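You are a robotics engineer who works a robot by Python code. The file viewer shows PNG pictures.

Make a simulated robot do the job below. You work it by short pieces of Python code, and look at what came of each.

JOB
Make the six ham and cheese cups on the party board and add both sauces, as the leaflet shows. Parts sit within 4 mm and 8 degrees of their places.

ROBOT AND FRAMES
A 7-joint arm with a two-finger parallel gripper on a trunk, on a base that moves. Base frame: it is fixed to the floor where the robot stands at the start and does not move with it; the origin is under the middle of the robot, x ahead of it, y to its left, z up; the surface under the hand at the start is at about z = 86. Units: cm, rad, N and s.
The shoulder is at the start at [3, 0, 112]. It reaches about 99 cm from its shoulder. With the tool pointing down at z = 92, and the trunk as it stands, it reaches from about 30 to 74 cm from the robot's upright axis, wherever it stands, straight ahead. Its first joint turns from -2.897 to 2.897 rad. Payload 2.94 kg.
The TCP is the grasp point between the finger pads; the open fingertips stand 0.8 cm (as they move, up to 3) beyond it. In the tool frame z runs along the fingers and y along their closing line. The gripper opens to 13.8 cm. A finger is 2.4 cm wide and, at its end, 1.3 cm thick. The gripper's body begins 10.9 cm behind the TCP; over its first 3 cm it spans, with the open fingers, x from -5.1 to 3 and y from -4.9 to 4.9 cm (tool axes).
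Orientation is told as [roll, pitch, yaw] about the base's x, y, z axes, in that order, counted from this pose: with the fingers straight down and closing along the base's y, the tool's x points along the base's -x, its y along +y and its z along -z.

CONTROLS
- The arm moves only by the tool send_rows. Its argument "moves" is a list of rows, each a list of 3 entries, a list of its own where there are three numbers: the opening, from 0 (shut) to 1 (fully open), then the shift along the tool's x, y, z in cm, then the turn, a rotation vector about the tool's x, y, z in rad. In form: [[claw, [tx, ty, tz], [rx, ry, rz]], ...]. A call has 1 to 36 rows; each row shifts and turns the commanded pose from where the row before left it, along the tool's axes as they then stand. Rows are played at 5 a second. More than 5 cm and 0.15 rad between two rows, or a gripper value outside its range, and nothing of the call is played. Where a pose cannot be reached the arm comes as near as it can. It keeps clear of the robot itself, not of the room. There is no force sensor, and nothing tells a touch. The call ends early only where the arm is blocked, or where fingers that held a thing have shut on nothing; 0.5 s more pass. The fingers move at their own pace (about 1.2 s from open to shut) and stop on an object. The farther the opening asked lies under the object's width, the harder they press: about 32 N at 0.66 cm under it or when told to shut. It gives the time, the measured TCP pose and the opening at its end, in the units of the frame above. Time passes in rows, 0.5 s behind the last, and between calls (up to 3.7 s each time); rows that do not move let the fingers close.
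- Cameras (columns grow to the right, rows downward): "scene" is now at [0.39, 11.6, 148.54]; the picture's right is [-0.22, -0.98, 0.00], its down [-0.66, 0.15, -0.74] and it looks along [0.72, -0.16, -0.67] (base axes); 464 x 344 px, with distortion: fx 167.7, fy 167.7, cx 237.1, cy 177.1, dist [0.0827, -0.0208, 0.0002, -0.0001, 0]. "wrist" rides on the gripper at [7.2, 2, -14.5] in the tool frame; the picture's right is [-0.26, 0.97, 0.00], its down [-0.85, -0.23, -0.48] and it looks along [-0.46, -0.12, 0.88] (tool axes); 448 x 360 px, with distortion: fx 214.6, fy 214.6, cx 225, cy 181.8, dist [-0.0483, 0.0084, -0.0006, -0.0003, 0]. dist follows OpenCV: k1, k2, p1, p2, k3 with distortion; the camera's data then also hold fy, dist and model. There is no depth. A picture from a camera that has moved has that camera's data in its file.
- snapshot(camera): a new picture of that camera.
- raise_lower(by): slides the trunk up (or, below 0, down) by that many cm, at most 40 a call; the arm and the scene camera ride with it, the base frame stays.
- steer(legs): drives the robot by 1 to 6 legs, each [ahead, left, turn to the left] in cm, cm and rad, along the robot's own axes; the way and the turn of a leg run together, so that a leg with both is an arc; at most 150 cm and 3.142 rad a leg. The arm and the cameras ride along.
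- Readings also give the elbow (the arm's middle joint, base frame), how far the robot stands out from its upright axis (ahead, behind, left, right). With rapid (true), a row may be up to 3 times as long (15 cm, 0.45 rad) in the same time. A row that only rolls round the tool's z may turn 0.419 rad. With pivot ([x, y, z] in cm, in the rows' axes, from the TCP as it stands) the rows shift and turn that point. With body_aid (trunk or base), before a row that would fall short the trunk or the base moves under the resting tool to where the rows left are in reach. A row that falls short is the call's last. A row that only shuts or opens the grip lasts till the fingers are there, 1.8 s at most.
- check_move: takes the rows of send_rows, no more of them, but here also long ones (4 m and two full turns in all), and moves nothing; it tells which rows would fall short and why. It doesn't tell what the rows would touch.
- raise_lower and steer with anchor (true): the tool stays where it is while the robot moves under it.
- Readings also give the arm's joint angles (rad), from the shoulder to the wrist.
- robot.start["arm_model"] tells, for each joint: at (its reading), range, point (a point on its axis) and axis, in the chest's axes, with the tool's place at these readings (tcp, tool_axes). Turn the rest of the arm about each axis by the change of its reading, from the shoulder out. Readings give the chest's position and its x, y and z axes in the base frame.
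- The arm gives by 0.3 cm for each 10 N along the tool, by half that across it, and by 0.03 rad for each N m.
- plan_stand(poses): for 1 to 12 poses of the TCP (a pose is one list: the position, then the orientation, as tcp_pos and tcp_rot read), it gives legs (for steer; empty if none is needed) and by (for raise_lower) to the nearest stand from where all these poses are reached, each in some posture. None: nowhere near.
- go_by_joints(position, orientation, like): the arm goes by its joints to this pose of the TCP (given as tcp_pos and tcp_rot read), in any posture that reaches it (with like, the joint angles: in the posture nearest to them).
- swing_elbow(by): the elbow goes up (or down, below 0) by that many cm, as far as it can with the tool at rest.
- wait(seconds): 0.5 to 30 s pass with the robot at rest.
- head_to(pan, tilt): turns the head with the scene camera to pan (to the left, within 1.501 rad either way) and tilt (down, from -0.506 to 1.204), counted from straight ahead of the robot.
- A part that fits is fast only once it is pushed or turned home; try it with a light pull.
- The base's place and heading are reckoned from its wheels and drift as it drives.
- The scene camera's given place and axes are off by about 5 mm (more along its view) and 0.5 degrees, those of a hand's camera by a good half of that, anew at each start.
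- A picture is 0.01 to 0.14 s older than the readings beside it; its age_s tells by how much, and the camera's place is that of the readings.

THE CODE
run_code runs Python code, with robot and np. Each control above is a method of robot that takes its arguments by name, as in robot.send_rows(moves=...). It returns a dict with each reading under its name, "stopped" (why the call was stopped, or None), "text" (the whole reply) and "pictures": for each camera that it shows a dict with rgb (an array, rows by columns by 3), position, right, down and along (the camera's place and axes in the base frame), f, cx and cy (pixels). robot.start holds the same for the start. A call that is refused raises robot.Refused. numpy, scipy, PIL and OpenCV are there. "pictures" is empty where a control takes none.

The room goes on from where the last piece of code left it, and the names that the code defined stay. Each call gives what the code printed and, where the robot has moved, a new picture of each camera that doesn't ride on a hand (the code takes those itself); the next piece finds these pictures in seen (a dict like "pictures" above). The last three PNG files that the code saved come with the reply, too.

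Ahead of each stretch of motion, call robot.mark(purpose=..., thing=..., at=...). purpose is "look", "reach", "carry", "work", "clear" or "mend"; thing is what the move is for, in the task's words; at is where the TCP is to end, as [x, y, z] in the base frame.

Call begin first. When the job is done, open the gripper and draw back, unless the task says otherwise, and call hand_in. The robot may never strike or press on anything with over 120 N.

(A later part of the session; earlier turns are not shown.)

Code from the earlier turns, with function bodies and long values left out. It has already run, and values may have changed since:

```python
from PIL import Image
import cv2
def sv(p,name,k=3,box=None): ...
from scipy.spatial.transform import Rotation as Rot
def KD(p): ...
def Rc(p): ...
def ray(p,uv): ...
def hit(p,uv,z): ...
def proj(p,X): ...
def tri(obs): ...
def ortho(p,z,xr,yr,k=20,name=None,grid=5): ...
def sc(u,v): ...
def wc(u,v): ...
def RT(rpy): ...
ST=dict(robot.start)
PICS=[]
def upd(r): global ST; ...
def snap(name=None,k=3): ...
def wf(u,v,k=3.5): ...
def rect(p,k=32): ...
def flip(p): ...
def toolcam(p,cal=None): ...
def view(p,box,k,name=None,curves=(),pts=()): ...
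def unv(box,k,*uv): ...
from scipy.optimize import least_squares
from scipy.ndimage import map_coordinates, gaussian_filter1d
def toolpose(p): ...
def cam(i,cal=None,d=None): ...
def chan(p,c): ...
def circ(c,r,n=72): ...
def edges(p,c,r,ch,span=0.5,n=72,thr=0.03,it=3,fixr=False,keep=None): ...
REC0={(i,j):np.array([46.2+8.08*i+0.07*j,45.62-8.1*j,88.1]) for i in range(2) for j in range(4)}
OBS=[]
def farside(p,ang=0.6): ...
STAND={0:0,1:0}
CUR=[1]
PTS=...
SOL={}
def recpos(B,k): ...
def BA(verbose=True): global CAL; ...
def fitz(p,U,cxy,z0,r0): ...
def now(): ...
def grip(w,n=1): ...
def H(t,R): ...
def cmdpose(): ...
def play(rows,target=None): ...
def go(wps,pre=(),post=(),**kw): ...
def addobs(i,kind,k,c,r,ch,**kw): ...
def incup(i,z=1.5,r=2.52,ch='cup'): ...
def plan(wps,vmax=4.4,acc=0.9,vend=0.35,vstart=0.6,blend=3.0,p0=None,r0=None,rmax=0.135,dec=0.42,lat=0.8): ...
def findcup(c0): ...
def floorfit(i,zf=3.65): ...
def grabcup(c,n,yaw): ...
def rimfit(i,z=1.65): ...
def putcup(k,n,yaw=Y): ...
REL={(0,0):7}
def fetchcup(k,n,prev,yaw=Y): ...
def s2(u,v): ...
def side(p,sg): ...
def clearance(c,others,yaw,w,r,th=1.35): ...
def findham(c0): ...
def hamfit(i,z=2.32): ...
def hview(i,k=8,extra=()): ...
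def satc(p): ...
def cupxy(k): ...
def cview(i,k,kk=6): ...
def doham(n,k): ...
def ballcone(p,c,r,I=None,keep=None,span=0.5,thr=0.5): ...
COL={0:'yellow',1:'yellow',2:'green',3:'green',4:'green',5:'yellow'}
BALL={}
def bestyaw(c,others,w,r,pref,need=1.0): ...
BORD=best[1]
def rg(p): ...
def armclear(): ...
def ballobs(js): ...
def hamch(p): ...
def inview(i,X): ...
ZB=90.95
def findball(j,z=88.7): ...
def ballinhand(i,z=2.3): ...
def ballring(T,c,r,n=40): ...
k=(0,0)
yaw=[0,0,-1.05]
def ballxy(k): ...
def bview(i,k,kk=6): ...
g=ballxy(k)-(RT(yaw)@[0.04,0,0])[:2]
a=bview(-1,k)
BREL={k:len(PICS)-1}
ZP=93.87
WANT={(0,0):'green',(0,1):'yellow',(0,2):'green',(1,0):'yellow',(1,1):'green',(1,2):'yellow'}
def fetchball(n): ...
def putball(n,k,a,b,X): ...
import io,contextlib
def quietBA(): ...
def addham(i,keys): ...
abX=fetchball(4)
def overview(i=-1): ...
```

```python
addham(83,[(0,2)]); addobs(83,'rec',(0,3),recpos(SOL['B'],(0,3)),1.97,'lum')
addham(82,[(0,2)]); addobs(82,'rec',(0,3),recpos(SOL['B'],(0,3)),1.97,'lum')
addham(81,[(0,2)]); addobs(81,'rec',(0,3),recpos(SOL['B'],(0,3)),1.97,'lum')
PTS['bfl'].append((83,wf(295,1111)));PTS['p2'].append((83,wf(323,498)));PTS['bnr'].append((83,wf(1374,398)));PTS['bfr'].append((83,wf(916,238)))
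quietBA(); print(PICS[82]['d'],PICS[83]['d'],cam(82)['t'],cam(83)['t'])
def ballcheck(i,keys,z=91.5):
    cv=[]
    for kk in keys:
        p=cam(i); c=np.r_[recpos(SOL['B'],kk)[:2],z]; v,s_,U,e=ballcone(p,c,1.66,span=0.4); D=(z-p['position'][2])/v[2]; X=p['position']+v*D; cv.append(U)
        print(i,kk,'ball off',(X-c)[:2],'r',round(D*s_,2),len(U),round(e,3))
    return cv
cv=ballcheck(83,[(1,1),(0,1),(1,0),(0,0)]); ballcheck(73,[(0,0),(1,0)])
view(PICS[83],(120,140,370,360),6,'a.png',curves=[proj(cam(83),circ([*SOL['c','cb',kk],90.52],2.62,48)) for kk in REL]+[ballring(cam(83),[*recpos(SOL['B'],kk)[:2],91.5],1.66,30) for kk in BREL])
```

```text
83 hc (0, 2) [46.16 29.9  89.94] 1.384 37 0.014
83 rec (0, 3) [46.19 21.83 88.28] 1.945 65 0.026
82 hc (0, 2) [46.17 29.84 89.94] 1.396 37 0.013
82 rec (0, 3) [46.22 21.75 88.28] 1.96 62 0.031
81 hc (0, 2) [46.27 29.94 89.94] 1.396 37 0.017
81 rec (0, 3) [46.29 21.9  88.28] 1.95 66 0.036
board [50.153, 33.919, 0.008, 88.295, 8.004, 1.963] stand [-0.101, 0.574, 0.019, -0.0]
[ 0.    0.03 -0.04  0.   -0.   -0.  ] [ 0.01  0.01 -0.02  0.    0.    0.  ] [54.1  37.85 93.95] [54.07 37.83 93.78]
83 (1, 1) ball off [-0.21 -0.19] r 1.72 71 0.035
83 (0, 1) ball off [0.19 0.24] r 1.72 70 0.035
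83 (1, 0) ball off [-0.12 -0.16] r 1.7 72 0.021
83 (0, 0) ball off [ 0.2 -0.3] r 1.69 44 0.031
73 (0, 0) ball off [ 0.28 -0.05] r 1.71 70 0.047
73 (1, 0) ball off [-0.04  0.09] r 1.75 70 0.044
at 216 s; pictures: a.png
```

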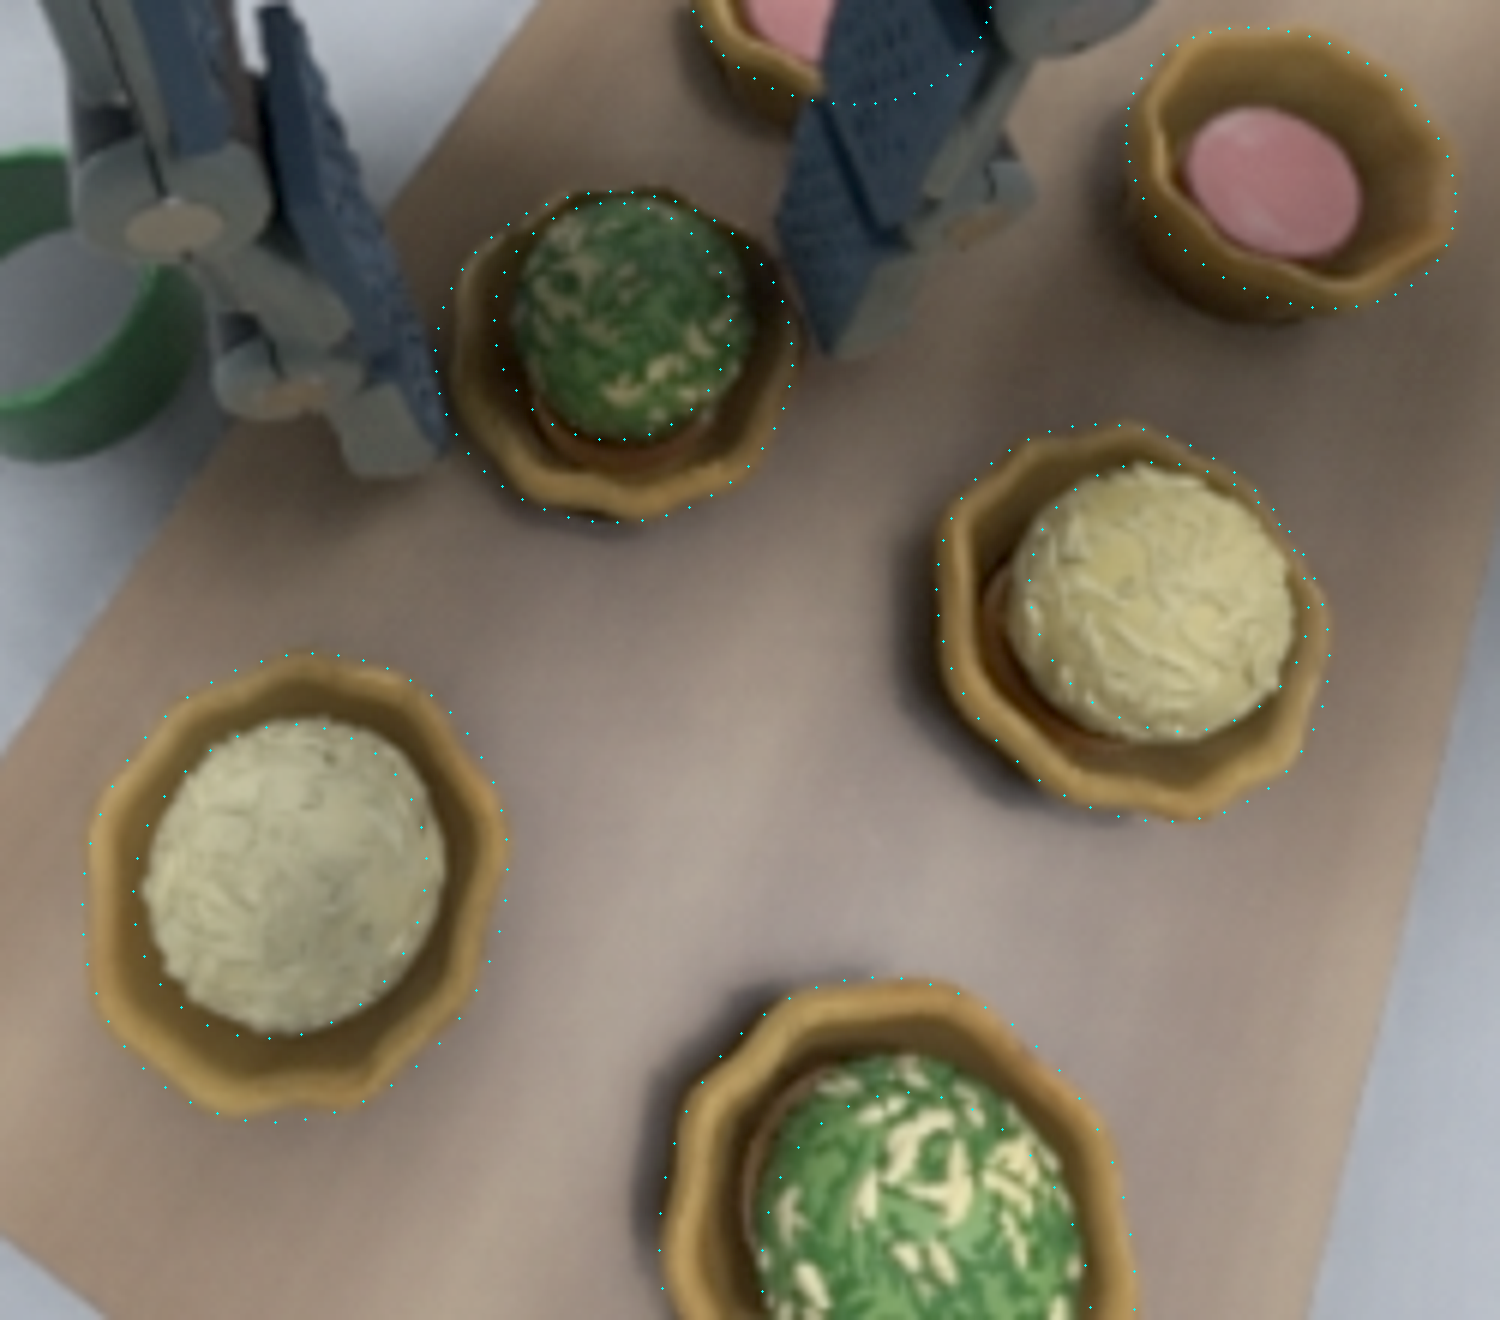

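```python
def blu(p):
    a=cv2.GaussianBlur(p['rgb'].astype(float),(0,0),0.4); return a[...,2]
def B2W(B,P):
    c,s_=np.cos(B[2]),np.sin(B[2]); P=np.array(P,float).reshape(-1,2); return np.c_[B[0]+c*P[:,0]-s_*P[:,1],B[1]+s_*P[:,0]+c*P[:,1],np.full(len(P),B[3])]
def W2B(B,X):
    c,s_=np.cos(B[2]),np.sin(B[2]); d=np.array(X,float).reshape(-1,3)[:,:2]-B[:2]; return np.c_[c*d[:,0]+s_*d[:,1],-s_*d[:,0]+c*d[:,1]]
def wcam(i,d=None):
    q=cam(i,d=d); st=STAND.get(i,CUR[0])
    if st!=CUR[0]:
        s_=SOL['s',st]; Z=Rot.from_rotvec([0,0,s_[3]]).as_matrix(); q['position']=Z@(q['position']-[50,30,0])+[50,30,0]+s_[:3]; q['right'],q['down'],q['along']=Rc(q)@Z.T
    return q
HALF=[9.16,17.5]
def boardedges(i):
    p=wcam(i);B=SOL['B'];cb=W2B(B,p['position'])[0]; I=blu(p); rgb=p['rgb'].astype(float); out=[]
    for ax in (0,1):
        for sg in (-1,1):
            if sg*cb[ax]>HALF[ax]-0.5: continue
            U=[]
            for t in np.arange(-HALF[1-ax]+.7,HALF[1-ax]-.7,0.5):
                P=np.zeros((41,2));P[:,1-ax]=t;P[:,ax]=sg*(HALF[ax]+np.linspace(-.6,.6,41)); X=B2W(B,P)
                if ((X-p['position'])@p['along']).min()<5: continue
                uv=proj(p,X)
                if uv.min()<2 or uv[:,0].max()>445 or uv[:,1].max()>357: continue
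                a=rgb[int(uv[0,1]),int(uv[0,0])];b=rgb[int(uv[-1,1]),int(uv[-1,0])]
                if not(1.15*a[2]<a[0]<1.9*a[2] and b[2]>b[0] and b[2]>a[2]+25 and b[2]<1.25*b[0]): continue
                v=map_coordinates(I,[uv[:,1],uv[:,0]],order=3); g=gaussian_filter1d(v,1.5,order=1,mode='nearest'); j=g.argmax()
                if 5<j<35: U.append(uv[j])
            if len(U)>4: out.append((ax,sg,np.array(U)))
    return out
def relfit(i,recs=(),verbose=True):
    E=boardedges(i); B=SOL['B']; RU=[(kk,edges(wcam(i),recpos(B,kk),1.97,'lum')[2]) for kk in recs]
    def f(d):
        p=wcam(i,d); o=[d/np.r_[[.1]*3,[.002]*3]]
        for ax,sg,U in E: X=hit(p,U,B[3]); o.append((sg*W2B(B,X)[:,ax]-HALF[ax])/np.linalg.norm(X-p['position'],axis=1)*214/1.0)
        for kk,U in RU: X=hit(p,U,B[3]); o.append((np.linalg.norm(X-recpos(B,kk),axis=1)-B[5])/np.linalg.norm(X-p['position'],axis=1)*214/2)
        return np.concatenate(o)
    d=least_squares(f,np.zeros(6),loss='soft_l1').x; p=wcam(i,d)
    if verbose: print(i,'d',np.round(d,3).tolist(),[(ax,sg,len(U),round(float(np.median(sg*W2B(B,hit(p,U,B[3]))[:,ax]-HALF[ax])),3)) for ax,sg,U in E])
    return p
RP={}
for i,recs in [(2,list(REC0)),(32,[(0,3)]),(39,[]),(43,[]),(51,[(0,3)]),(55,[]),(65,[]),(67,[]),(73,[]),(76,[]),(78,[]),(81,[(0,3)]),(82,[(0,3)]),(83,[(0,3)])]: RP[i]=relfit(i,recs)
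def cupoff(i,keys):
    for kk in keys:
        p=RP[i]; c0=recpos(SOL['B'],kk); c,r,U,e=edges(p,c0+[0,0,2.27],2.62,satc(p),keep=farside(p),thr=0.4,span=0.35); print(' ',i,kk,'cup',(c-c0)[:2],round(r,2),len(U),round(e,3))
def hamoff(i,keys):
    for kk in keys:
        p=RP[i]; c0=recpos(SOL['B'],kk); c,r,U,e=edges(p,c0+[0,0,1.67],1.38,hamch(p),thr=0.3); print(' ',i,kk,'ham',(c-c0)[:2],round(r,2),len(U),round(e,3))
def balloff(i,keys,z=91.45):
    for kk in keys:
        p=RP[i]; c=np.r_[recpos(SOL['B'],kk)[:2],z]; v,s_,U,e=ballcone(p,c,1.66,span=0.4); D=(z-p['position'][2])/v[2]; print(' ',i,kk,'ball',(p['position']+v*D-c)[:2],'slope',v[:2]/v[2],round(D*s_,2),len(U),round(e,3))
hamoff(39,[(0,0)]);hamoff(43,[(0,0),(0,1)]);hamoff(55,[(0,0),(1,0)]);hamoff(51,[(1,1),(0,1),(0,2)])
cupoff(43,[(0,0),(0,1)]);cupoff(51,[(1,1),(1,0),(0,1)]);cupoff(78,[(0,0),(0,1)]);cupoff(83,[(1,1),(1,0),(0,1),(0,2)])
balloff(67,[(0,0)]);balloff(73,[(0,0),(1,0)]);balloff(76,[(0,0),(1,0)]);balloff(78,[(0,0),(0,1),(1,0)]);balloff(81,[(0,0),(0,1),(1,0)]);balloff(83,[(1,1),(0,1),(1,0)])
```

```text
2 d [0.045, -0.01, -0.147, 0.0, -0.001, 0.0] [(0, -1, 45, 0.078), (0, 1, 52, 0.043), (1, -1, 34, -0.012), (1, 1, 30, 0.001)]
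32 d [0.006, -0.072, -0.093, -0.001, -0.001, 0.001] [(0, -1, 37, 0.014), (0, 1, 48, -0.007), (1, -1, 25, -0.003)]
39 d [-0.022, -0.0, -0.222, 0.0, 0.0, -0.0] [(0, -1, 15, 0.01), (0, 1, 30, -0.003)]
43 d [0.012, 0.043, -0.19, -0.001, 0.001, -0.001] [(0, -1, 30, 0.012), (0, 1, 45, 0.013), (1, -1, 9, -0.041), (1, 1, 10, -0.017)]
51 d [0.037, -0.007, -0.103, -0.0, 0.0, 0.0] [(0, -1, 48, 0.005), (0, 1, 38, 0.002), (1, -1, 32, 0.014), (1, 1, 15, -0.026)]
55 d [-0.051, -0.017, -0.141, -0.0, 0.001, -0.0] [(0, -1, 51, -0.001), (0, 1, 26, 0.02), (1, -1, 30, -0.004)]
65 d [0.071, 0.0, -0.146, -0.0, 0.0, 0.001] [(0, -1, 25, 0.018), (0, 1, 39, 0.001)]
67 d [0.108, 0.001, -0.1, -0.0, 0.0, 0.0] [(0, -1, 18, 0.0), (0, 1, 28, 0.013)]
73 d [0.01, 0.0, -0.195, 0.001, -0.0, 0.0] [(0, -1, 68, 0.004), (0, 1, 38, 0.001)]
76 d [0.063, 0.009, -0.124, -0.005, 0.001, 0.001] [(0, -1, 35, 0.013), (0, 1, 49, 0.014), (1, -1, 23, -0.017), (1, 1, 14, -0.017)]
78 d [0.041, 0.088, -0.092, -0.003, 0.001, 0.001] [(0, -1, 28, 0.01), (0, 1, 44, 0.013), (1, -1, 18, -0.023), (1, 1, 10, -0.03)]
81 d [-0.062, -0.012, -0.094, -0.001, 0.0, 0.001] [(0, -1, 55, 0.017), (0, 1, 50, 0.008), (1, -1, 21, -0.007), (1, 1, 8, -0.047)]
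82 d [-0.009, 0.017, -0.174, -0.0, 0.0, 0.001] [(0, -1, 54, 0.011), (0, 1, 51, 0.006), (1, -1, 21, 0.006), (1, 1, 7, -0.041)]
83 d [0.027, -0.007, -0.118, -0.0, 0.0, 0.002] [(0, -1, 54, 0.018), (0, 1, 54, 0.011), (1, -1, 23, -0.005), (1, 1, 6, -0.028)]
  39 (0, 0) ham [ 0.23 -0.08] 1.37 72 0.014
  43 (0, 0) ham [ 0.27 -0.09] 1.36 72 0.015
  43 (0, 1) ham [0.11 0.19] 1.37 72 0.012
  55 (0, 0) ham [ 0.26 -0.05] 1.38 72 0.013
  55 (1, 0) ham [-0.01  0.09] 1.39 72 0.024
  51 (1, 1) ham [-0.06 -0.07] 1.38 72 0.03
  51 (0, 1) ham [0.12 0.14] 1.37 72 0.012
  51 (0, 2) ham [0.02 0.12] 1.38 72 0.018
  43 (0, 0) cup [ 0.18 -0.11] 2.58 72 0.057
  43 (0, 1) cup [0.06 0.08] 2.54 47 0.077
  51 (1, 1) cup [-0.1 -0.1] 2.56 48 0.086
  51 (1, 0) cup [ 0.12 -0.01] 2.64 54 0.059
  51 (0, 1) cup [ 0.14 -0.05] 2.6 55 0.057
  78 (0, 0) cup [ 0.2  -0.11] 2.58 72 0.055
  78 (0, 1) cup [0.09 0.21] 2.56 45 0.082
  83 (1, 1) cup [-0.16 -0.02] 2.65 47 0.097
  83 (1, 0) cup [ 0.13 -0.03] 2.59 72 0.056
  83 (0, 1) cup [0.18 0.14] 2.59 49 0.081
  83 (0, 2) cup [-0.01 -0.06] 2.56 43 0.076
  67 (0, 0) ball [ 0.14 -0.03] slope [-0.1   0.43] 1.72 72 0.034
  73 (0, 0) ball [0.34 0.05] slope [0.35 0.44] 1.7 70 0.046
  73 (1, 0) ball [-0.04  0.19] slope [-0.11  0.43] 1.73 70 0.044
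  76 (0, 0) ball [ 0.17 -0.25] slope [-0.1  -0.02] 1.69 72 0.02
  76 (1, 0) ball [-0.22 -0.11] slope [-0.52 -0.03] 1.71 72 0.026
  78 (0, 0) ball [ 0.16 -0.27] slope [-0.11 -0.03] 1.68 72 0.019
  78 (0, 1) ball [0.11 0.29] slope [-0.11  0.43] 1.73 72 0.043
  78 (1, 0) ball [-0.24 -0.13] slope [-0.58 -0.04] 1.7 72 0.02
  81 (0, 0) ball [ 0.23 -0.31] slope [ 0.24 -0.07] 1.7 51 0.032
  81 (0, 1) ball [0.22 0.22] slope [0.24 0.35] 1.72 70 0.033
  81 (1, 0) ball [-0.09 -0.17] slope [-0.19 -0.08] 1.7 72 0.018
  83 (1, 1) ball [-0.21 -0.19] slope [-0.21  0.4 ] 1.72 71 0.034
  83 (0, 1) ball [0.22 0.23] slope [0.25 0.38] 1.71 70 0.035
  83 (1, 0) ball [-0.12 -0.18] slope [-0.21 -0.09] 1.7 72 0.021
at 216 s; pictures: none, as the robot has not moved
```

```python
def topview(i,kk,z,h=4,k=50,rings=(2.55,)):
    c=recpos(SOL['B'],kk); im=ortho(RP[i],z,(c[0]-h,c[0]+h),(c[1]-h,c[1]+h),k)[:2*h*k,:2*h*k]; im=np.ascontiguousarray((255*(im/255.)**0.65).astype(np.uint8))
    for r in rings:
        for t in np.linspace(0,6.283,48): cv2.circle(im,(int(round(h*k+r*k*np.cos(t))),int(round(h*k+r*k*np.sin(t)))),1,(0,255,255),-1)
    cv2.putText(im,f'{i} {kk} z{z}',(4,16),0,0.5,(255,0,0),1); return im
RP[77]=relfit(77,verbose=False)
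Image.fromarray(np.vstack([np.hstack([topview(i,(1,1),90.55) for i in (51,81,82,83)]),np.hstack([topview(i,(0,1),90.55) for i in (43,76,77,78)]),np.hstack([topview(43,(0,0),90.55),topview(76,(0,0),90.55,rings=(2.55,1.7)),topview(78,(0,0),90.55,rings=(2.55,1.7)),topview(83,(1,0),90.55,rings=(2.55,1.7))])])).save('a.png')
Image.fromarray(np.hstack([view(PICS[i],(185,160,265,240),9) for i in (82,83)])).save('b.png')
```

```text
at 216 s; pictures: a.png, b.png
```

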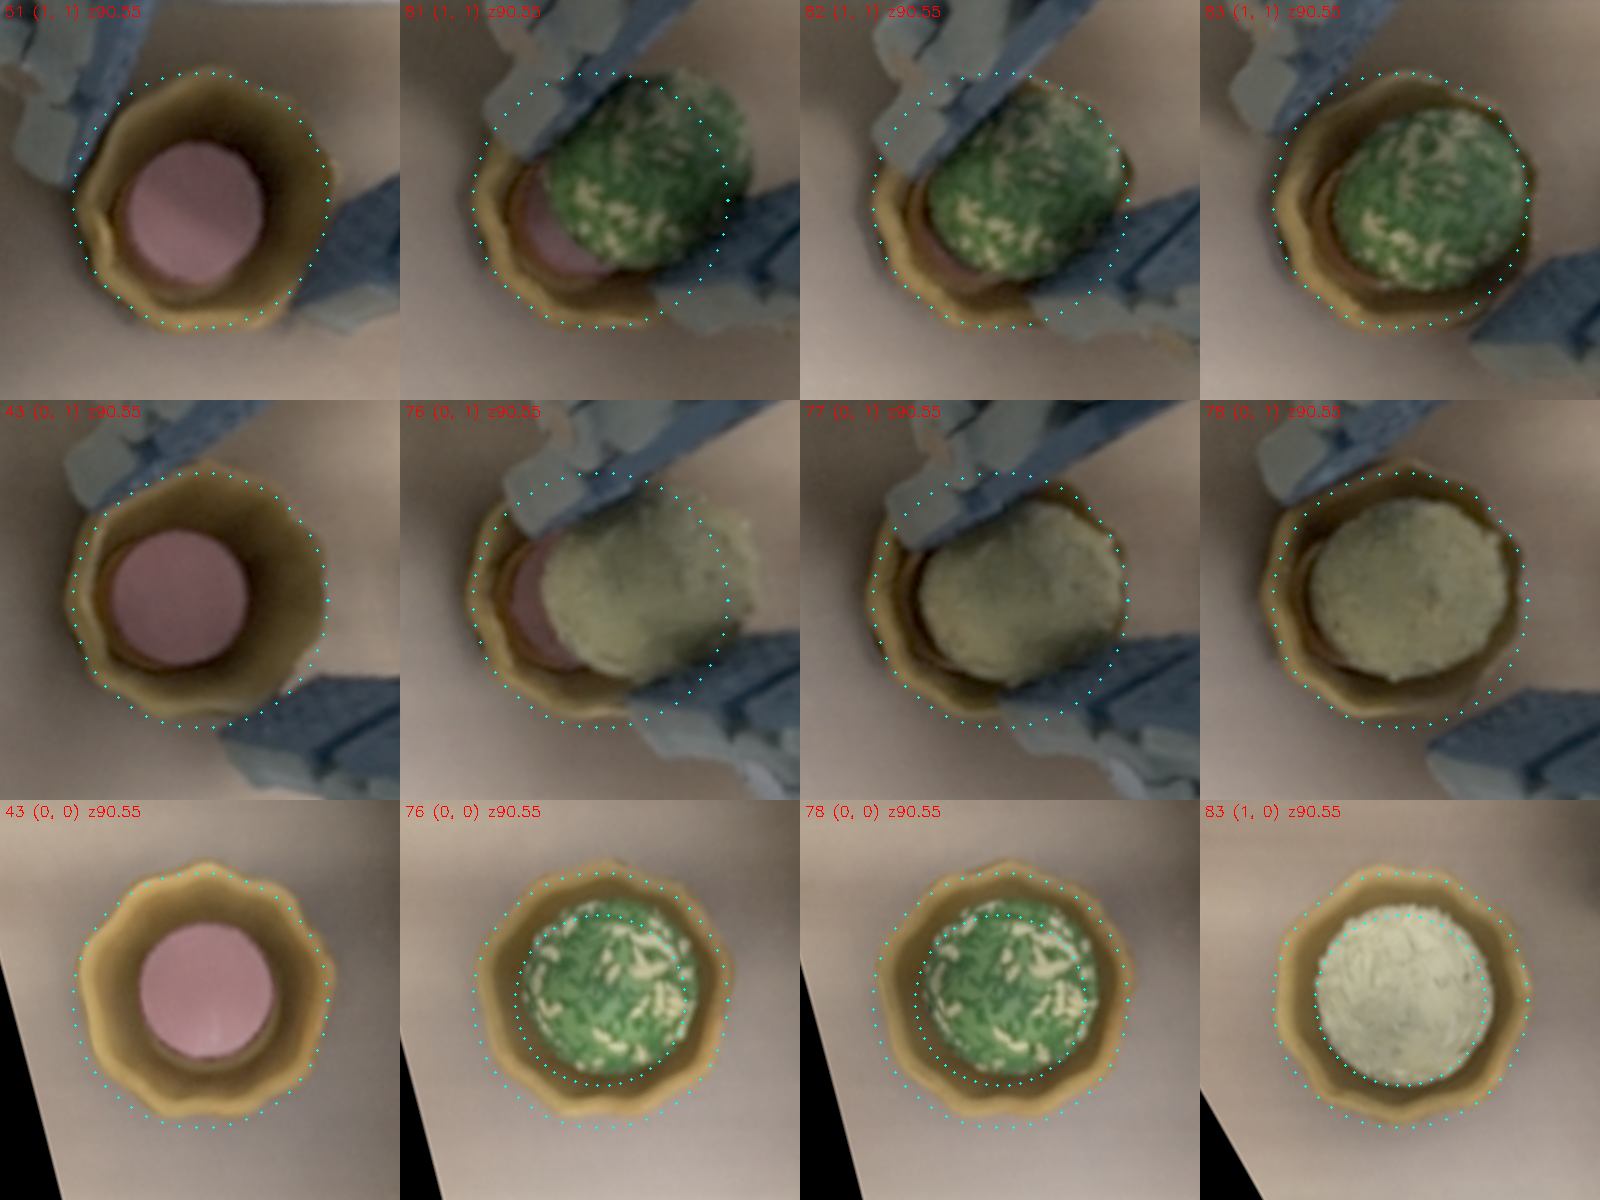

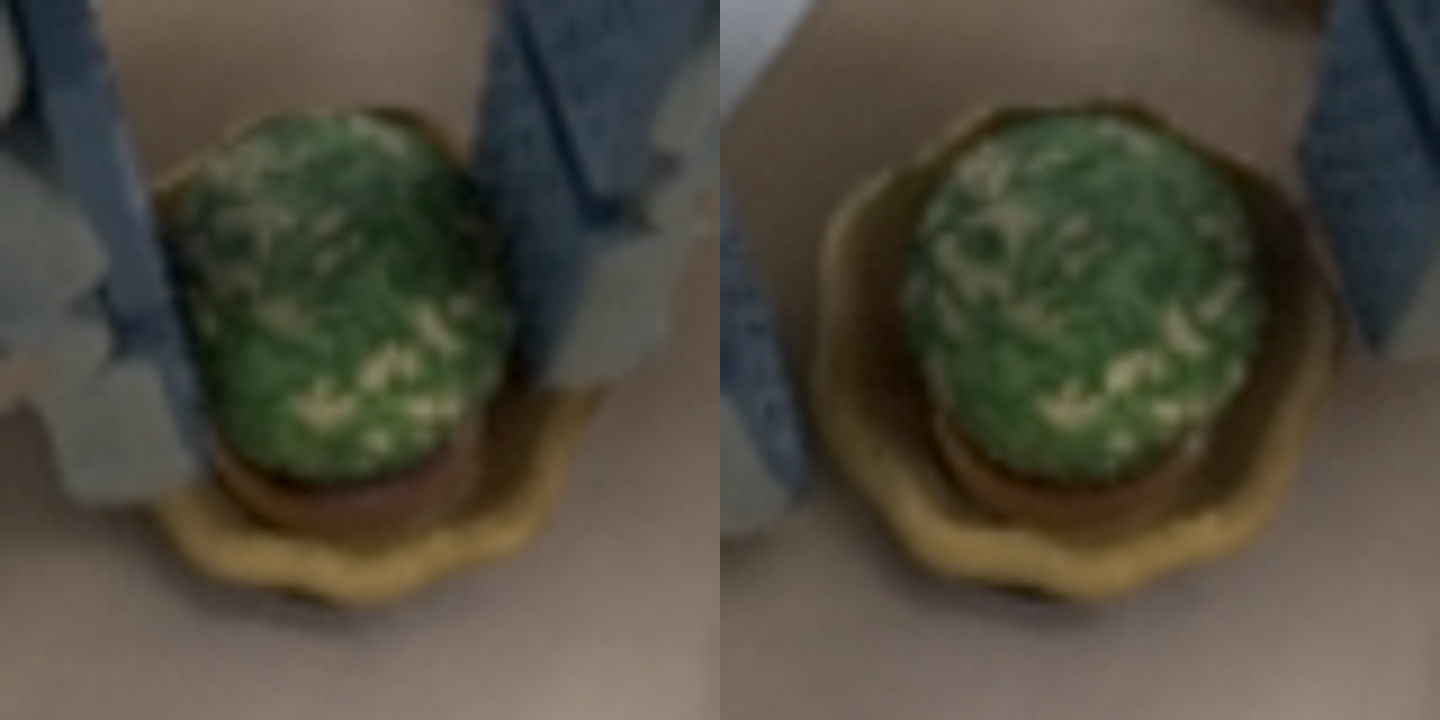

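```python
t,e=cmdpose(); yaw=[0,0,-0.8]; print(t,recpos(SOL['B'],(1,1)))
g=t[:2]+[-0.05,0.2]
robot.mark(purpose='mend',thing='green cheese ball 4',at=[g[0],g[1],t[2]])
go([([t[0],t[1],t[2]+0.3],None,None),([g[0],g[1],t[2]+0.3],None,None),([g[0],g[1],t[2]],None,None)],pre=grip(2.85),blend=0.05,vmax=0.3,vstart=0.25,vend=0.2)
i=len(PICS)-1; RP[i]=relfit(i,[(0,3)]); X,_=ballinhand(i,2.75); print('ball off',(RP[i]['t']+RP[i]['R']@[X[0],0,2.75]-recpos(SOL['B'],(1,1))))
view(PICS[i],(185,160,265,240),9,'a.png',curves=[ballring(RP[i],[*recpos(SOL['B'],(1,1))[:2],91.0],1.72,30)])
```

```text
[54.08 37.96 93.88] [54.12 37.95 88.3 ]
t 217.4 tcp [54.04, 38.16, 93.91] [0.003, 0.002, -0.801] w 3.15 stopped None
pic 84
  rows 4 err [0.02, -0.04, 0.03] rot [0.002, -0.0, -0.8]
84 d [0.016, -0.031, -0.114, -0.001, 0.0, 0.001] [(0, -1, 55, 0.014), (0, 1, 50, 0.011), (1, -1, 21, -0.006), (1, 1, 8, -0.015)]
  in hand [-0.14  0.    2.75] r 1.754 36 0.043
ball off [0.04 0.04 2.75]
at 217 s; pictures: scene, a.png
```

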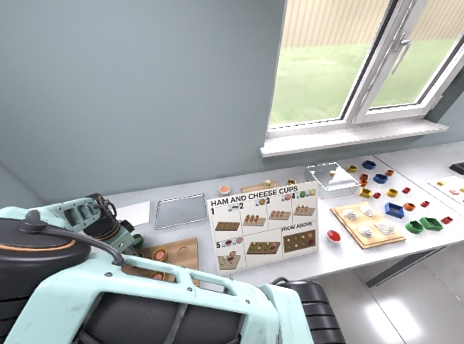

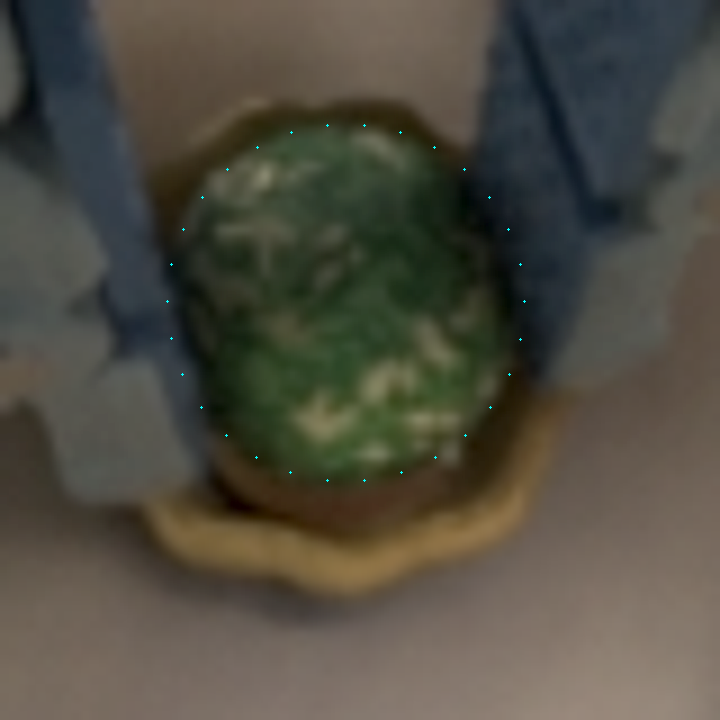

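```python
robot.mark(purpose='clear',thing='green cheese ball 4',at=[g[0],g[1],t[2]])
def easeopen(w0,w1): return grip(w0+0.05)+grip(w0+0.4)+grip(w1)
play(easeopen(ST['gripper_width'],5.4)); i=len(PICS)-1; BREL[1,1]=i
RP[i]=relfit(i,[(0,3)]); balloff(i,[(1,1),(0,1),(1,0)],91.0)
view(PICS[i],(185,160,265,240),9,'a.png',curves=[ballring(RP[i],[*recpos(SOL['B'],(1,1))[:2],91.0],1.72,30)])
for j in (4,5):
    for ii in (62,79,80,74):
        try:
            p=cam(ii); v,s_,U,e=ballcone(p,BALL[j],1.66); D=(88.2-p['position'][2])/v[2]; print(j,ii,p['position']+v*D,v[:2]/v[2],len(U),round(e,3))
        except Exception as ex: print(j,ii,'-')
```

```text
t 218.8 tcp [54.06, 38.15, 93.75] [0.001, 0.002, -0.801] w 5.4 stopped None
pic 85
85 d [-0.03, -0.028, -0.107, -0.0, 0.0, 0.0] [(0, -1, 55, 0.011), (0, 1, 55, 0.014), (1, -1, 23, -0.008), (1, 1, 7, -0.038)]
  85 (1, 1) ball [-0.02 -0.04] slope [-0.21  0.4 ] 1.76 70 0.037
  85 (0, 1) ball [0.11 0.07] slope [0.25 0.39] 1.76 71 0.04
  85 (1, 0) ball [-0.01 -0.13] slope [-0.21 -0.07] 1.74 72 0.018
4 62 [ 77.85 -25.15  88.2 ] [-0.    0.56] 72 0.042
4 79 [ 77.79 -25.17  88.2 ] [0.17 0.61] 50 0.052
4 80 [ 77.76 -25.18  88.2 ] [0.21 0.73] 56 0.058
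4 74 [ 78.04 -25.29  88.2 ] [0.06 0.85] 37 0.057
5 62 [ 83.63 -25.25  88.2 ] [-0.18  0.57] 68 0.077
5 79 [ 83.64 -25.31  88.2 ] [-0.11  0.62] 69 0.062
5 80 [ 83.57 -25.37  88.2 ] [-0.13  0.74] 52 0.063
5 74 [ 83.69 -25.48  88.2 ] [-0.22  0.85] 72 0.074
at 219 s; pictures: scene, a.png
```

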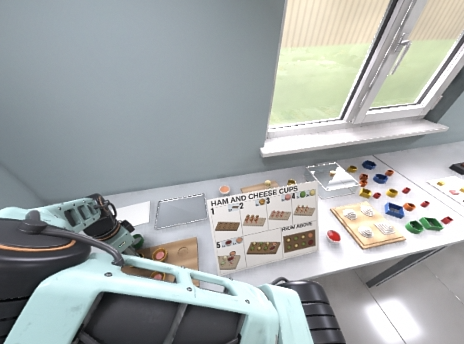

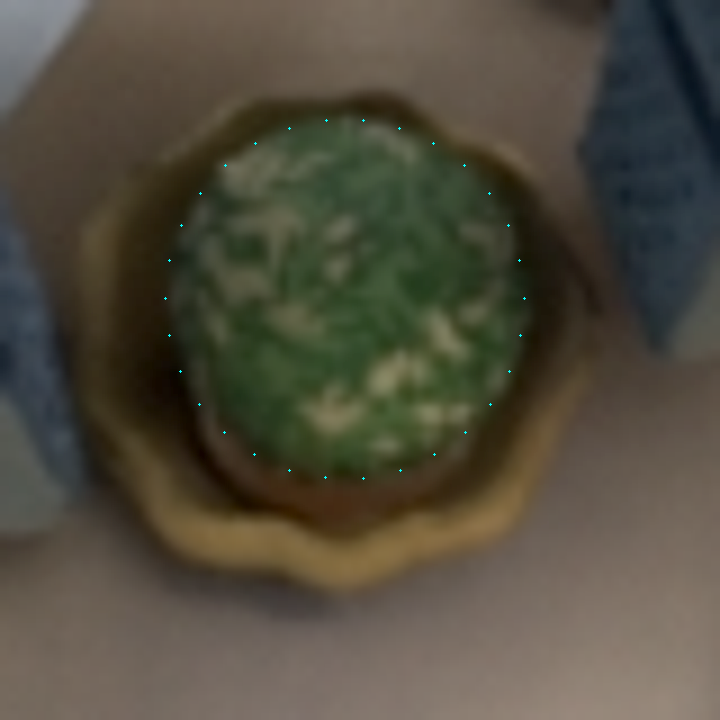

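```python
BALL[4]=np.array([77.82,-25.12,88.25]); BALL[5]=np.array([83.62,-25.25,88.25])
def fetchball(n):
    j,y,_=BORD[n-1]; c=BALL[j]; yaw=[0,0,y]; t=cmdpose()[0]
    robot.mark(purpose='reach',thing=f'{COL[j]} cheese ball {n}',at=[c[0],c[1],ZB])
    go([([t[0],t[1],99.3],None,None),([74,20,99],yaw,None),([c[0],c[1],97.8],yaw,5.4),([c[0],c[1],94.4],yaw,5.4)],blend=[2.2,11,2.2]); armclear()
    c1,U=findball(j,88.25); a=view(PICS[-1],(170,140,280,250),4,curves=[U]); Image.fromarray(a).save(f'b{n}.png')
    assert np.linalg.norm(c1-c)<0.45 and ST['elbow'][2]>127
    c1=0.65*c1+0.35*c
    go([([c1[0],c1[1],ZB],yaw,None)],post=grip(2.82)); armclear()
    X,U=ballinhand(len(PICS)-1,2.72); b=view(PICS[-1],(170,140,280,250),4,curves=[ballring(toolcam(PICS[-1]),[0,0,2.72],1.72,30)]); Image.fromarray(np.hstack([a,b])).save(f'b{n}.png')
    assert abs(X[0])<0.35 and 3.05<ST['gripper_width']<3.6
    return a,b,X
def putball(n,k,a,b,X):
    j,y,_=BORD[n-1]; assert WANT[k]==COL[j]
    yaw=[0,0,BORD[min(n,5)][1]]; t=cmdpose()[0]; g=ballxy(k)-(RT(yaw)@[X[0]+0.04,0,0])[:2]
    robot.mark(purpose='carry',thing=f'{COL[j]} cheese ball {n}',at=[g[0],g[1],ZP])
    go([([t[0],t[1],98],None,None),([74,20,99.3],None,None),([g[0],g[1],99.3],yaw,None),([g[0],g[1],95.4],yaw,None)],blend=[3,11,2.0])
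    X2,U=ballinhand(len(PICS)-1,2.72); assert abs(X2[0]-X[0])<0.25 and ST['gripper_width']>3.05
    go([([g[0],g[1],ZP],yaw,None)],vstart=0.5,vend=0.2,acc=0.5,dec=0.25)
    c_=bview(-1,k,4); Image.fromarray(np.hstack([a,b,c_])).save(f'b{n}.png'); assert np.linalg.norm(now()[0][:2]-g)<0.25
    robot.mark(purpose='clear',thing=f'{COL[j]} cheese ball {n}',at=[g[0],g[1],ZP])
    play(easeopen(ST['gripper_width'],5.4)); i=len(PICS)-1; BREL[k]=i; RP[i]=relfit(i); balloff(i,[k],91.0)
    Image.fromarray(np.hstack([a,b,c_,bview(-1,k,4)])).save(f'b{n}.png')
def bview(i,k,kk=6):
    return view(PICS[i],(170,140,280,250),kk,curves=[proj(cam(i),circ([*SOL['c','cb',k],90.52],2.62,48)),ballring(cam(i),[*recpos(SOL['B'],k)[:2],91.1],1.72,30)])
abX=fetchball(5); putball(5,(0,2),*abX)
```

```text
t 224.8 tcp [77.79, -25.16, 94.46] [0.001, 0.002, -0.801] w 5.4 stopped None
pic 86
  rows 28 err [-0.03, -0.06, 0.05] rot [0.001, 0.0, -0.8]
  elbow [ 53.88  -4.15 136.5 ] arm axis to leaflet top 18.2 q [-0.054, 1.025, -0.737, 1.323, 0.717, 1.065, 0.009]
ball [ 77.89 -25.11  88.25] r 1.686 72 0.053 shift [0.07 0.01 0.  ]
t 226.8 tcp [77.76, -24.96, 90.98] [-0.001, 0.004, -0.8] w 3.17 stopped None
pic 87
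  rows 5 err [0.04, 0.05, 0.01] rot [0.001, 0.002, -0.8]
  elbow [ 54.61  -4.69 134.69] arm axis to leaflet top 16.1 q [-0.038, 1.075, -0.702, 1.323, 0.738, 1.009, -0.002]
  in hand [-0.07 -0.05  2.72] r 1.735 35 0.055
t 233.2 tcp [45.97, 29.83, 95.21] [-0.001, 0.004, -0.8] w 3.17 stopped None
pic 88
  rows 30 err [-0.09, -0.09, -0.05] rot [0.0, 0.001, -0.8]
  in hand [-0.02 -0.07  2.72] r 1.734 35 0.046
t 234.1 tcp [46.15, 29.97, 93.9] [0.002, 0.004, -0.802] w 3.17 stopped None
pic 89
  rows 3 err [0.08, -0.01, -0.02] rot [0.003, 0.0, -0.8]
t 235.3 tcp [46.17, 29.94, 93.87] [0.002, 0.004, -0.802] w 5.38 stopped None
pic 90
90 d [0.036, -0.11, -0.153, -0.001, 0.001, 0.001] [(0, -1, 42, 0.006), (0, 1, 45, 0.003), (1, -1, 23, -0.007)]
  90 (0, 2) ball [-0.01 -0.05] slope [-0.21  0.38] 1.75 72 0.039
at 235 s; pictures: scene, b5.png
```

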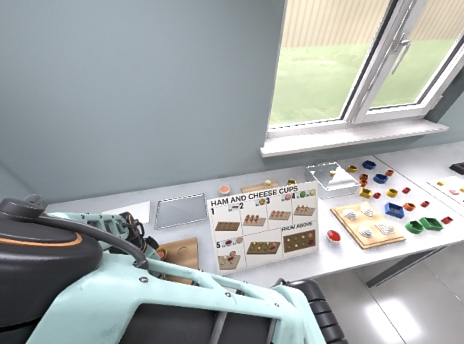

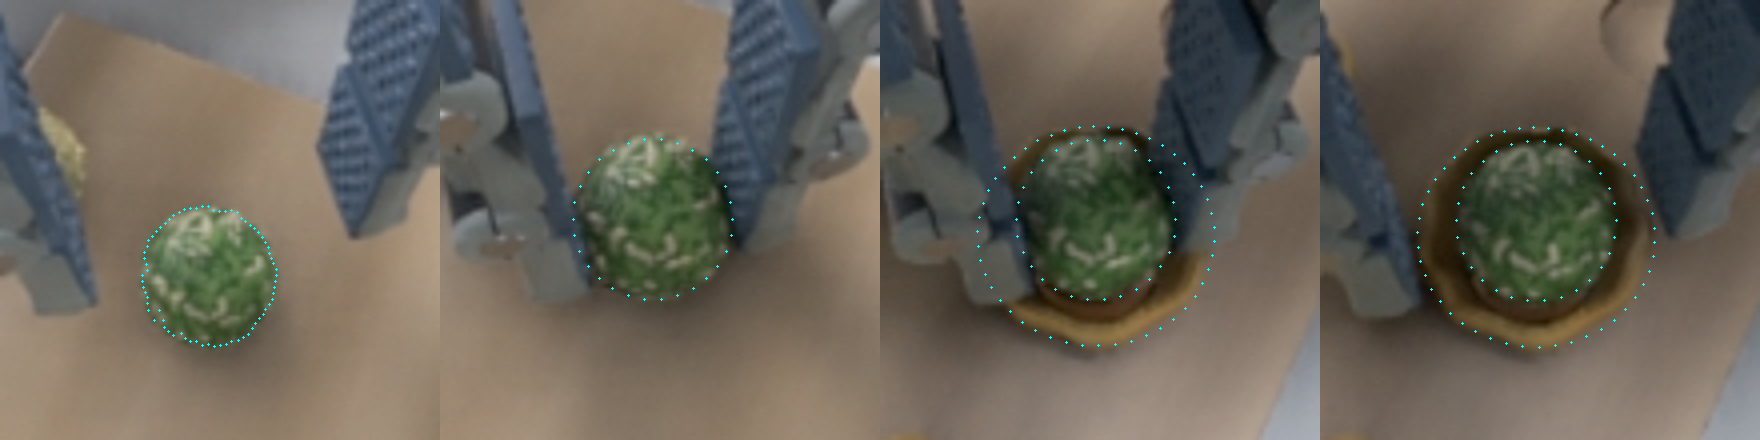

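```python
abX=fetchball(6); putball(6,(1,2),*abX)
overview(); sv(flip(PICS[91]),'x.png',3)
```

```text
t 241.5 tcp [83.64, -25.11, 94.34] [0.002, 0.0, -0.798] w 5.38 stopped None
pic 91
  rows 29 err [-0.04, 0.06, -0.04] rot [0.001, 0.001, -0.798]
  elbow [ 55.77  -6.4  132.13] arm axis to leaflet top 17.6 q [0.019, 1.159, -0.712, 1.0, 0.7, 1.194, 0.143]
ball [ 83.56 -25.24  88.25] r 1.74 72 0.037 shift [-0.06  0.01  0.  ]
t 243.4 tcp [83.57, -25.13, 90.87] [0.0, 0.0, -0.798] w 3.16 stopped None
pic 92
  rows 5 err [-0.01, 0.04, -0.07] rot [-0.0, -0.001, -0.798]
  elbow [ 56.4   -6.24 129.96] arm axis to leaflet top 15.4 q [0.017, 1.21, -0.714, 1.007, 0.737, 1.148, 0.127]
  in hand [-0.13 -0.01  2.72] r 1.784 33 0.037
t 249.5 tcp [54.03, 30.2, 95.42] [-0.003, 0.004, -0.8] w 3.16 stopped None
pic 93
  rows 28 err [-0.06, -0.02, 0.01] rot [-0.002, 0.0, -0.799]
  in hand [-0.1   0.03  2.72] r 1.804 34 0.035
t 250.3 tcp [54.07, 30.18, 93.95] [0.0, 0.005, -0.8] w 3.16 stopped None
pic 94
  rows 3 err [-0.03, 0.05, 0.08] rot [-0.0, 0.001, -0.8]
t 251.5 tcp [54.21, 30.09, 93.74] [0.0, 0.003, -0.8] w 5.34 stopped None
pic 95
95 d [-0.054, -0.056, -0.111, -0.001, 0.0, 0.0] [(0, -1, 39, 0.001), (0, 1, 50, 0.007), (1, -1, 22, -0.012)]
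  95 (1, 2) ball [-0.03  0.19] slope [-0.21  0.38] 1.78 72 0.032
at 252 s; pictures: scene, b6.png, w.png, x.png
```

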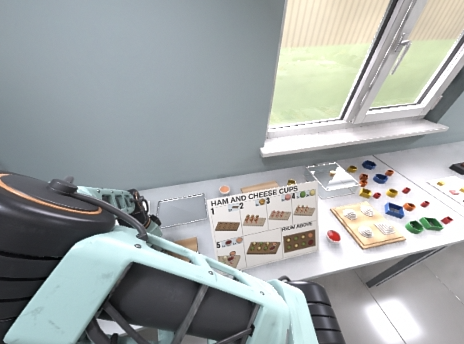

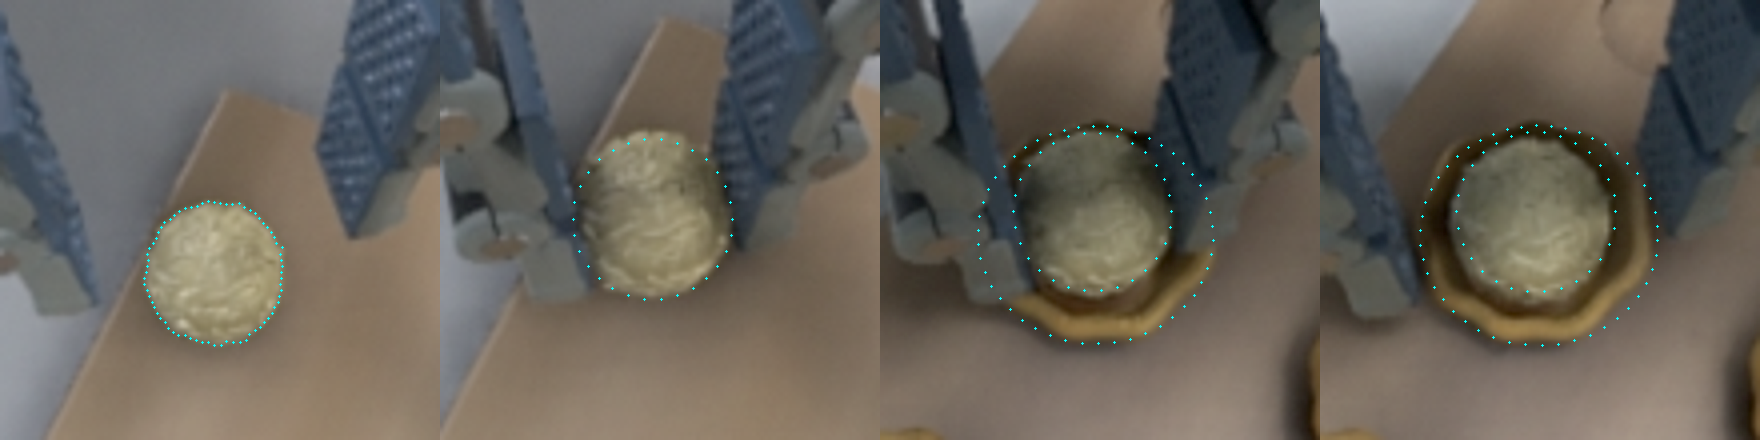

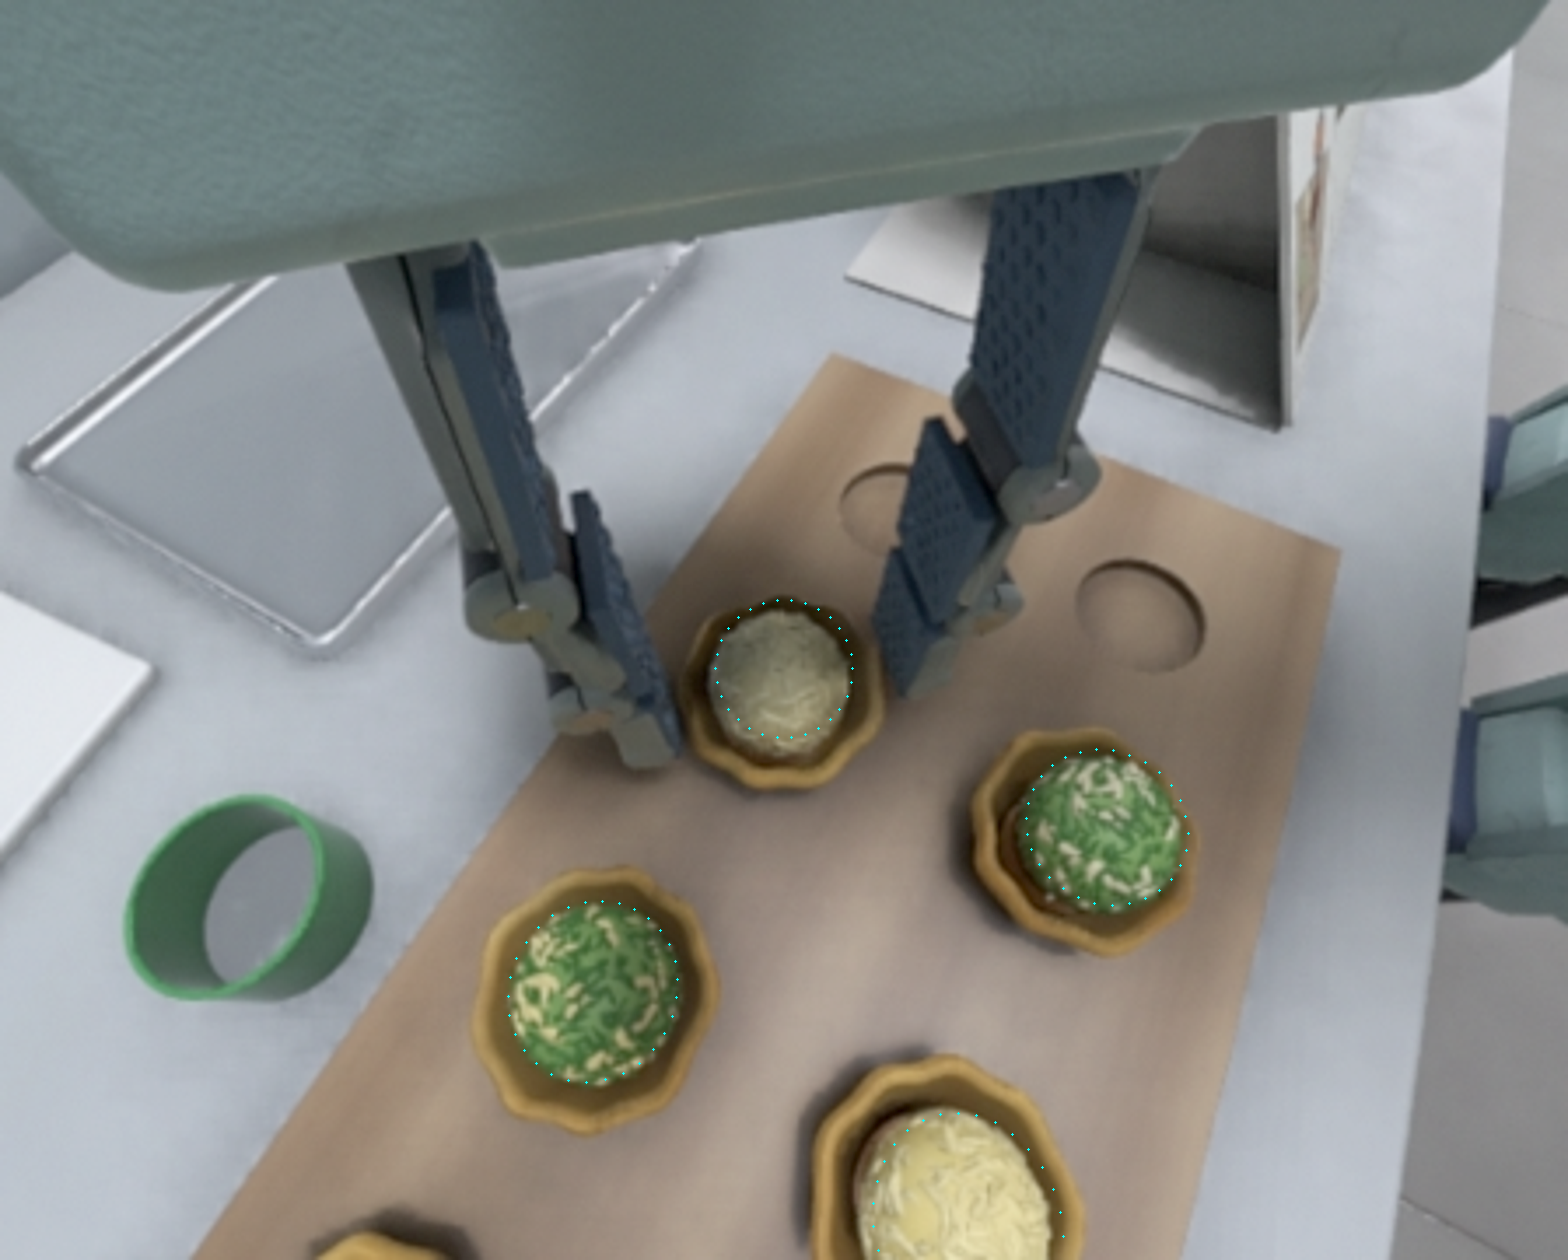

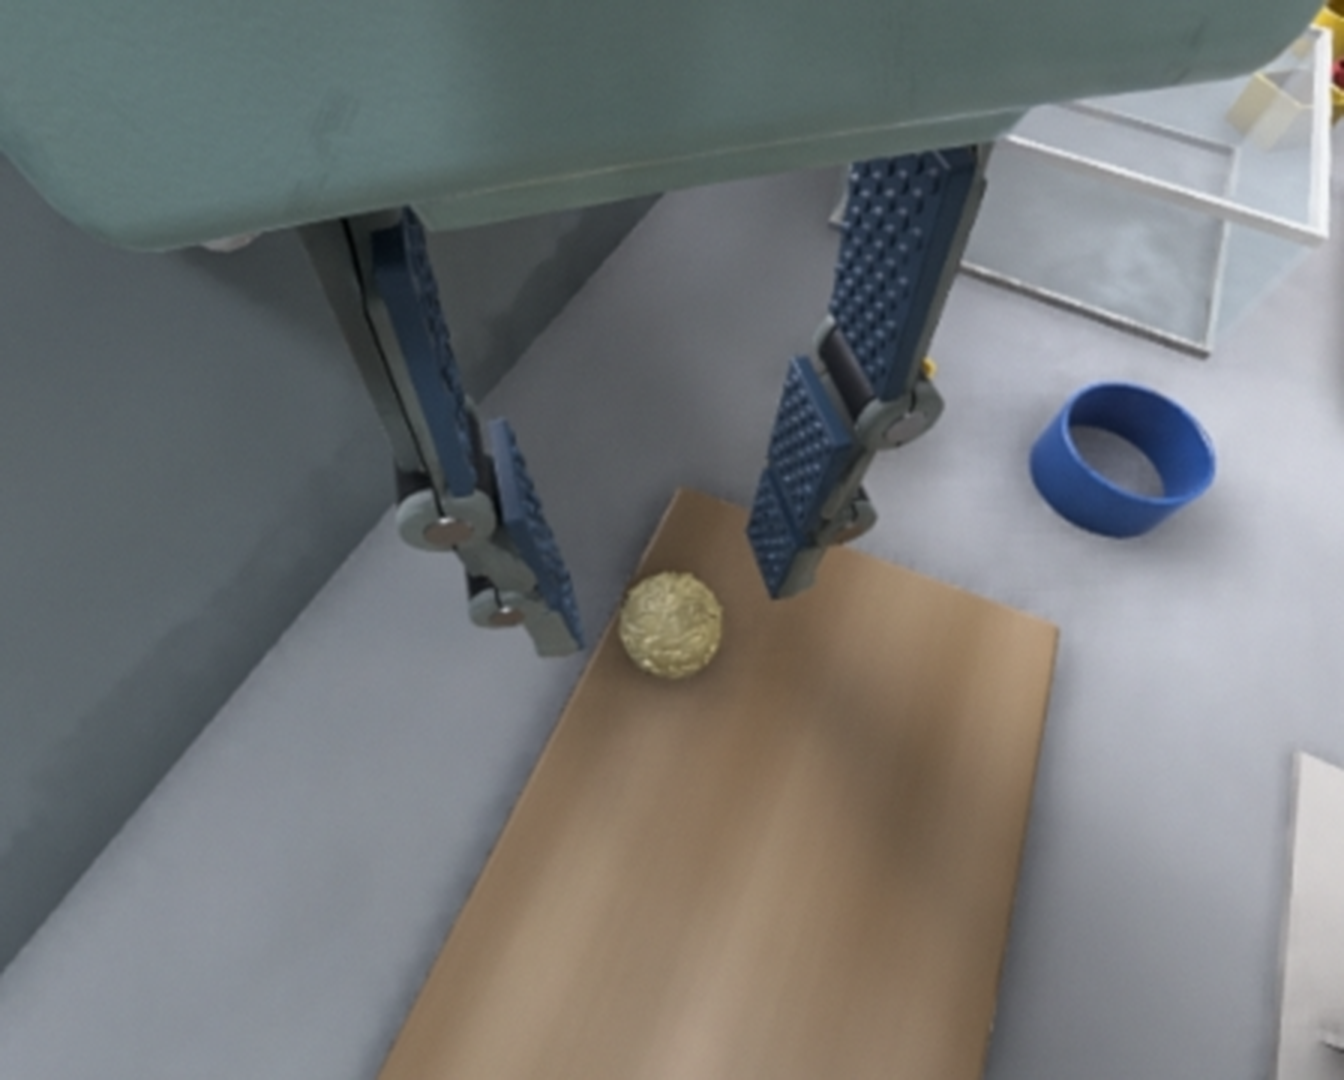

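```python
S5=seen['scene']; sv(S5,'s.png',8,(295,145,464,255))
balloff(95,[(1,1),(0,2),(0,1)],91.0)
crops=[(1,(285,160,330,205)),(62,(338,82,383,127)),(63,(366,45,411,90)),(29,(155,108,200,153)),(61,(150,87,195,132)),(2,(243,102,288,147))]
def raw(i,b,k=11): return np.array(Image.fromarray(flip(PICS[i])).crop(b).resize(((b[2]-b[0])*k,(b[3]-b[1])*k),Image.BICUBIC))
T_=[raw(i,b) for i,b in crops]; Image.fromarray(np.vstack([np.hstack(T_[:3]),np.hstack(T_[3:])])).save('a.png')
print('red',tri([(wcam(1),wf(1075,636)),(wcam(62),wf(1267,356)),(wcam(63),wf(1369,222))]))
print('orange',tri([(wcam(2),wf(927,431)),(wcam(29),wf(623,442)),(wcam(61),wf(516,316,3))]))
print('leaflet right edge',hit(wcam(1),wf(972,735),86.3),hit(wcam(1),wf(971,237),112.3),hit(wcam(91),wf(1298,752,3),86.3),hit(wcam(95),[wf(845,277),wf(1283,428)],86.2))
```

```text
95 (1, 1) ball [-0.05 -0.  ] slope [-0.21 -0.08] 1.73 72 0.027
  95 (0, 2) ball [-0.06  0.01] slope [0.26 0.4 ] 1.74 72 0.035
  95 (0, 1) ball [0.15 0.06] slope [ 0.25 -0.08] 1.77 44 0.039
red (array([ 46.95, -40.54,  89.12]), [0.1, 0.06, 0.06])
orange (array([83.63,  0.04, 88.98]), [0.04, 0.11, 0.07])
leaflet right edge [ 43.1  -32.17  86.3 ] [ 58.74 -32.4  112.3 ] [ 62.67 -32.15  86.3 ] [[62.12  9.79 86.2 ]
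 [43.13  9.29 86.2 ]]
at 252 s; pictures: s.png, a.png
```

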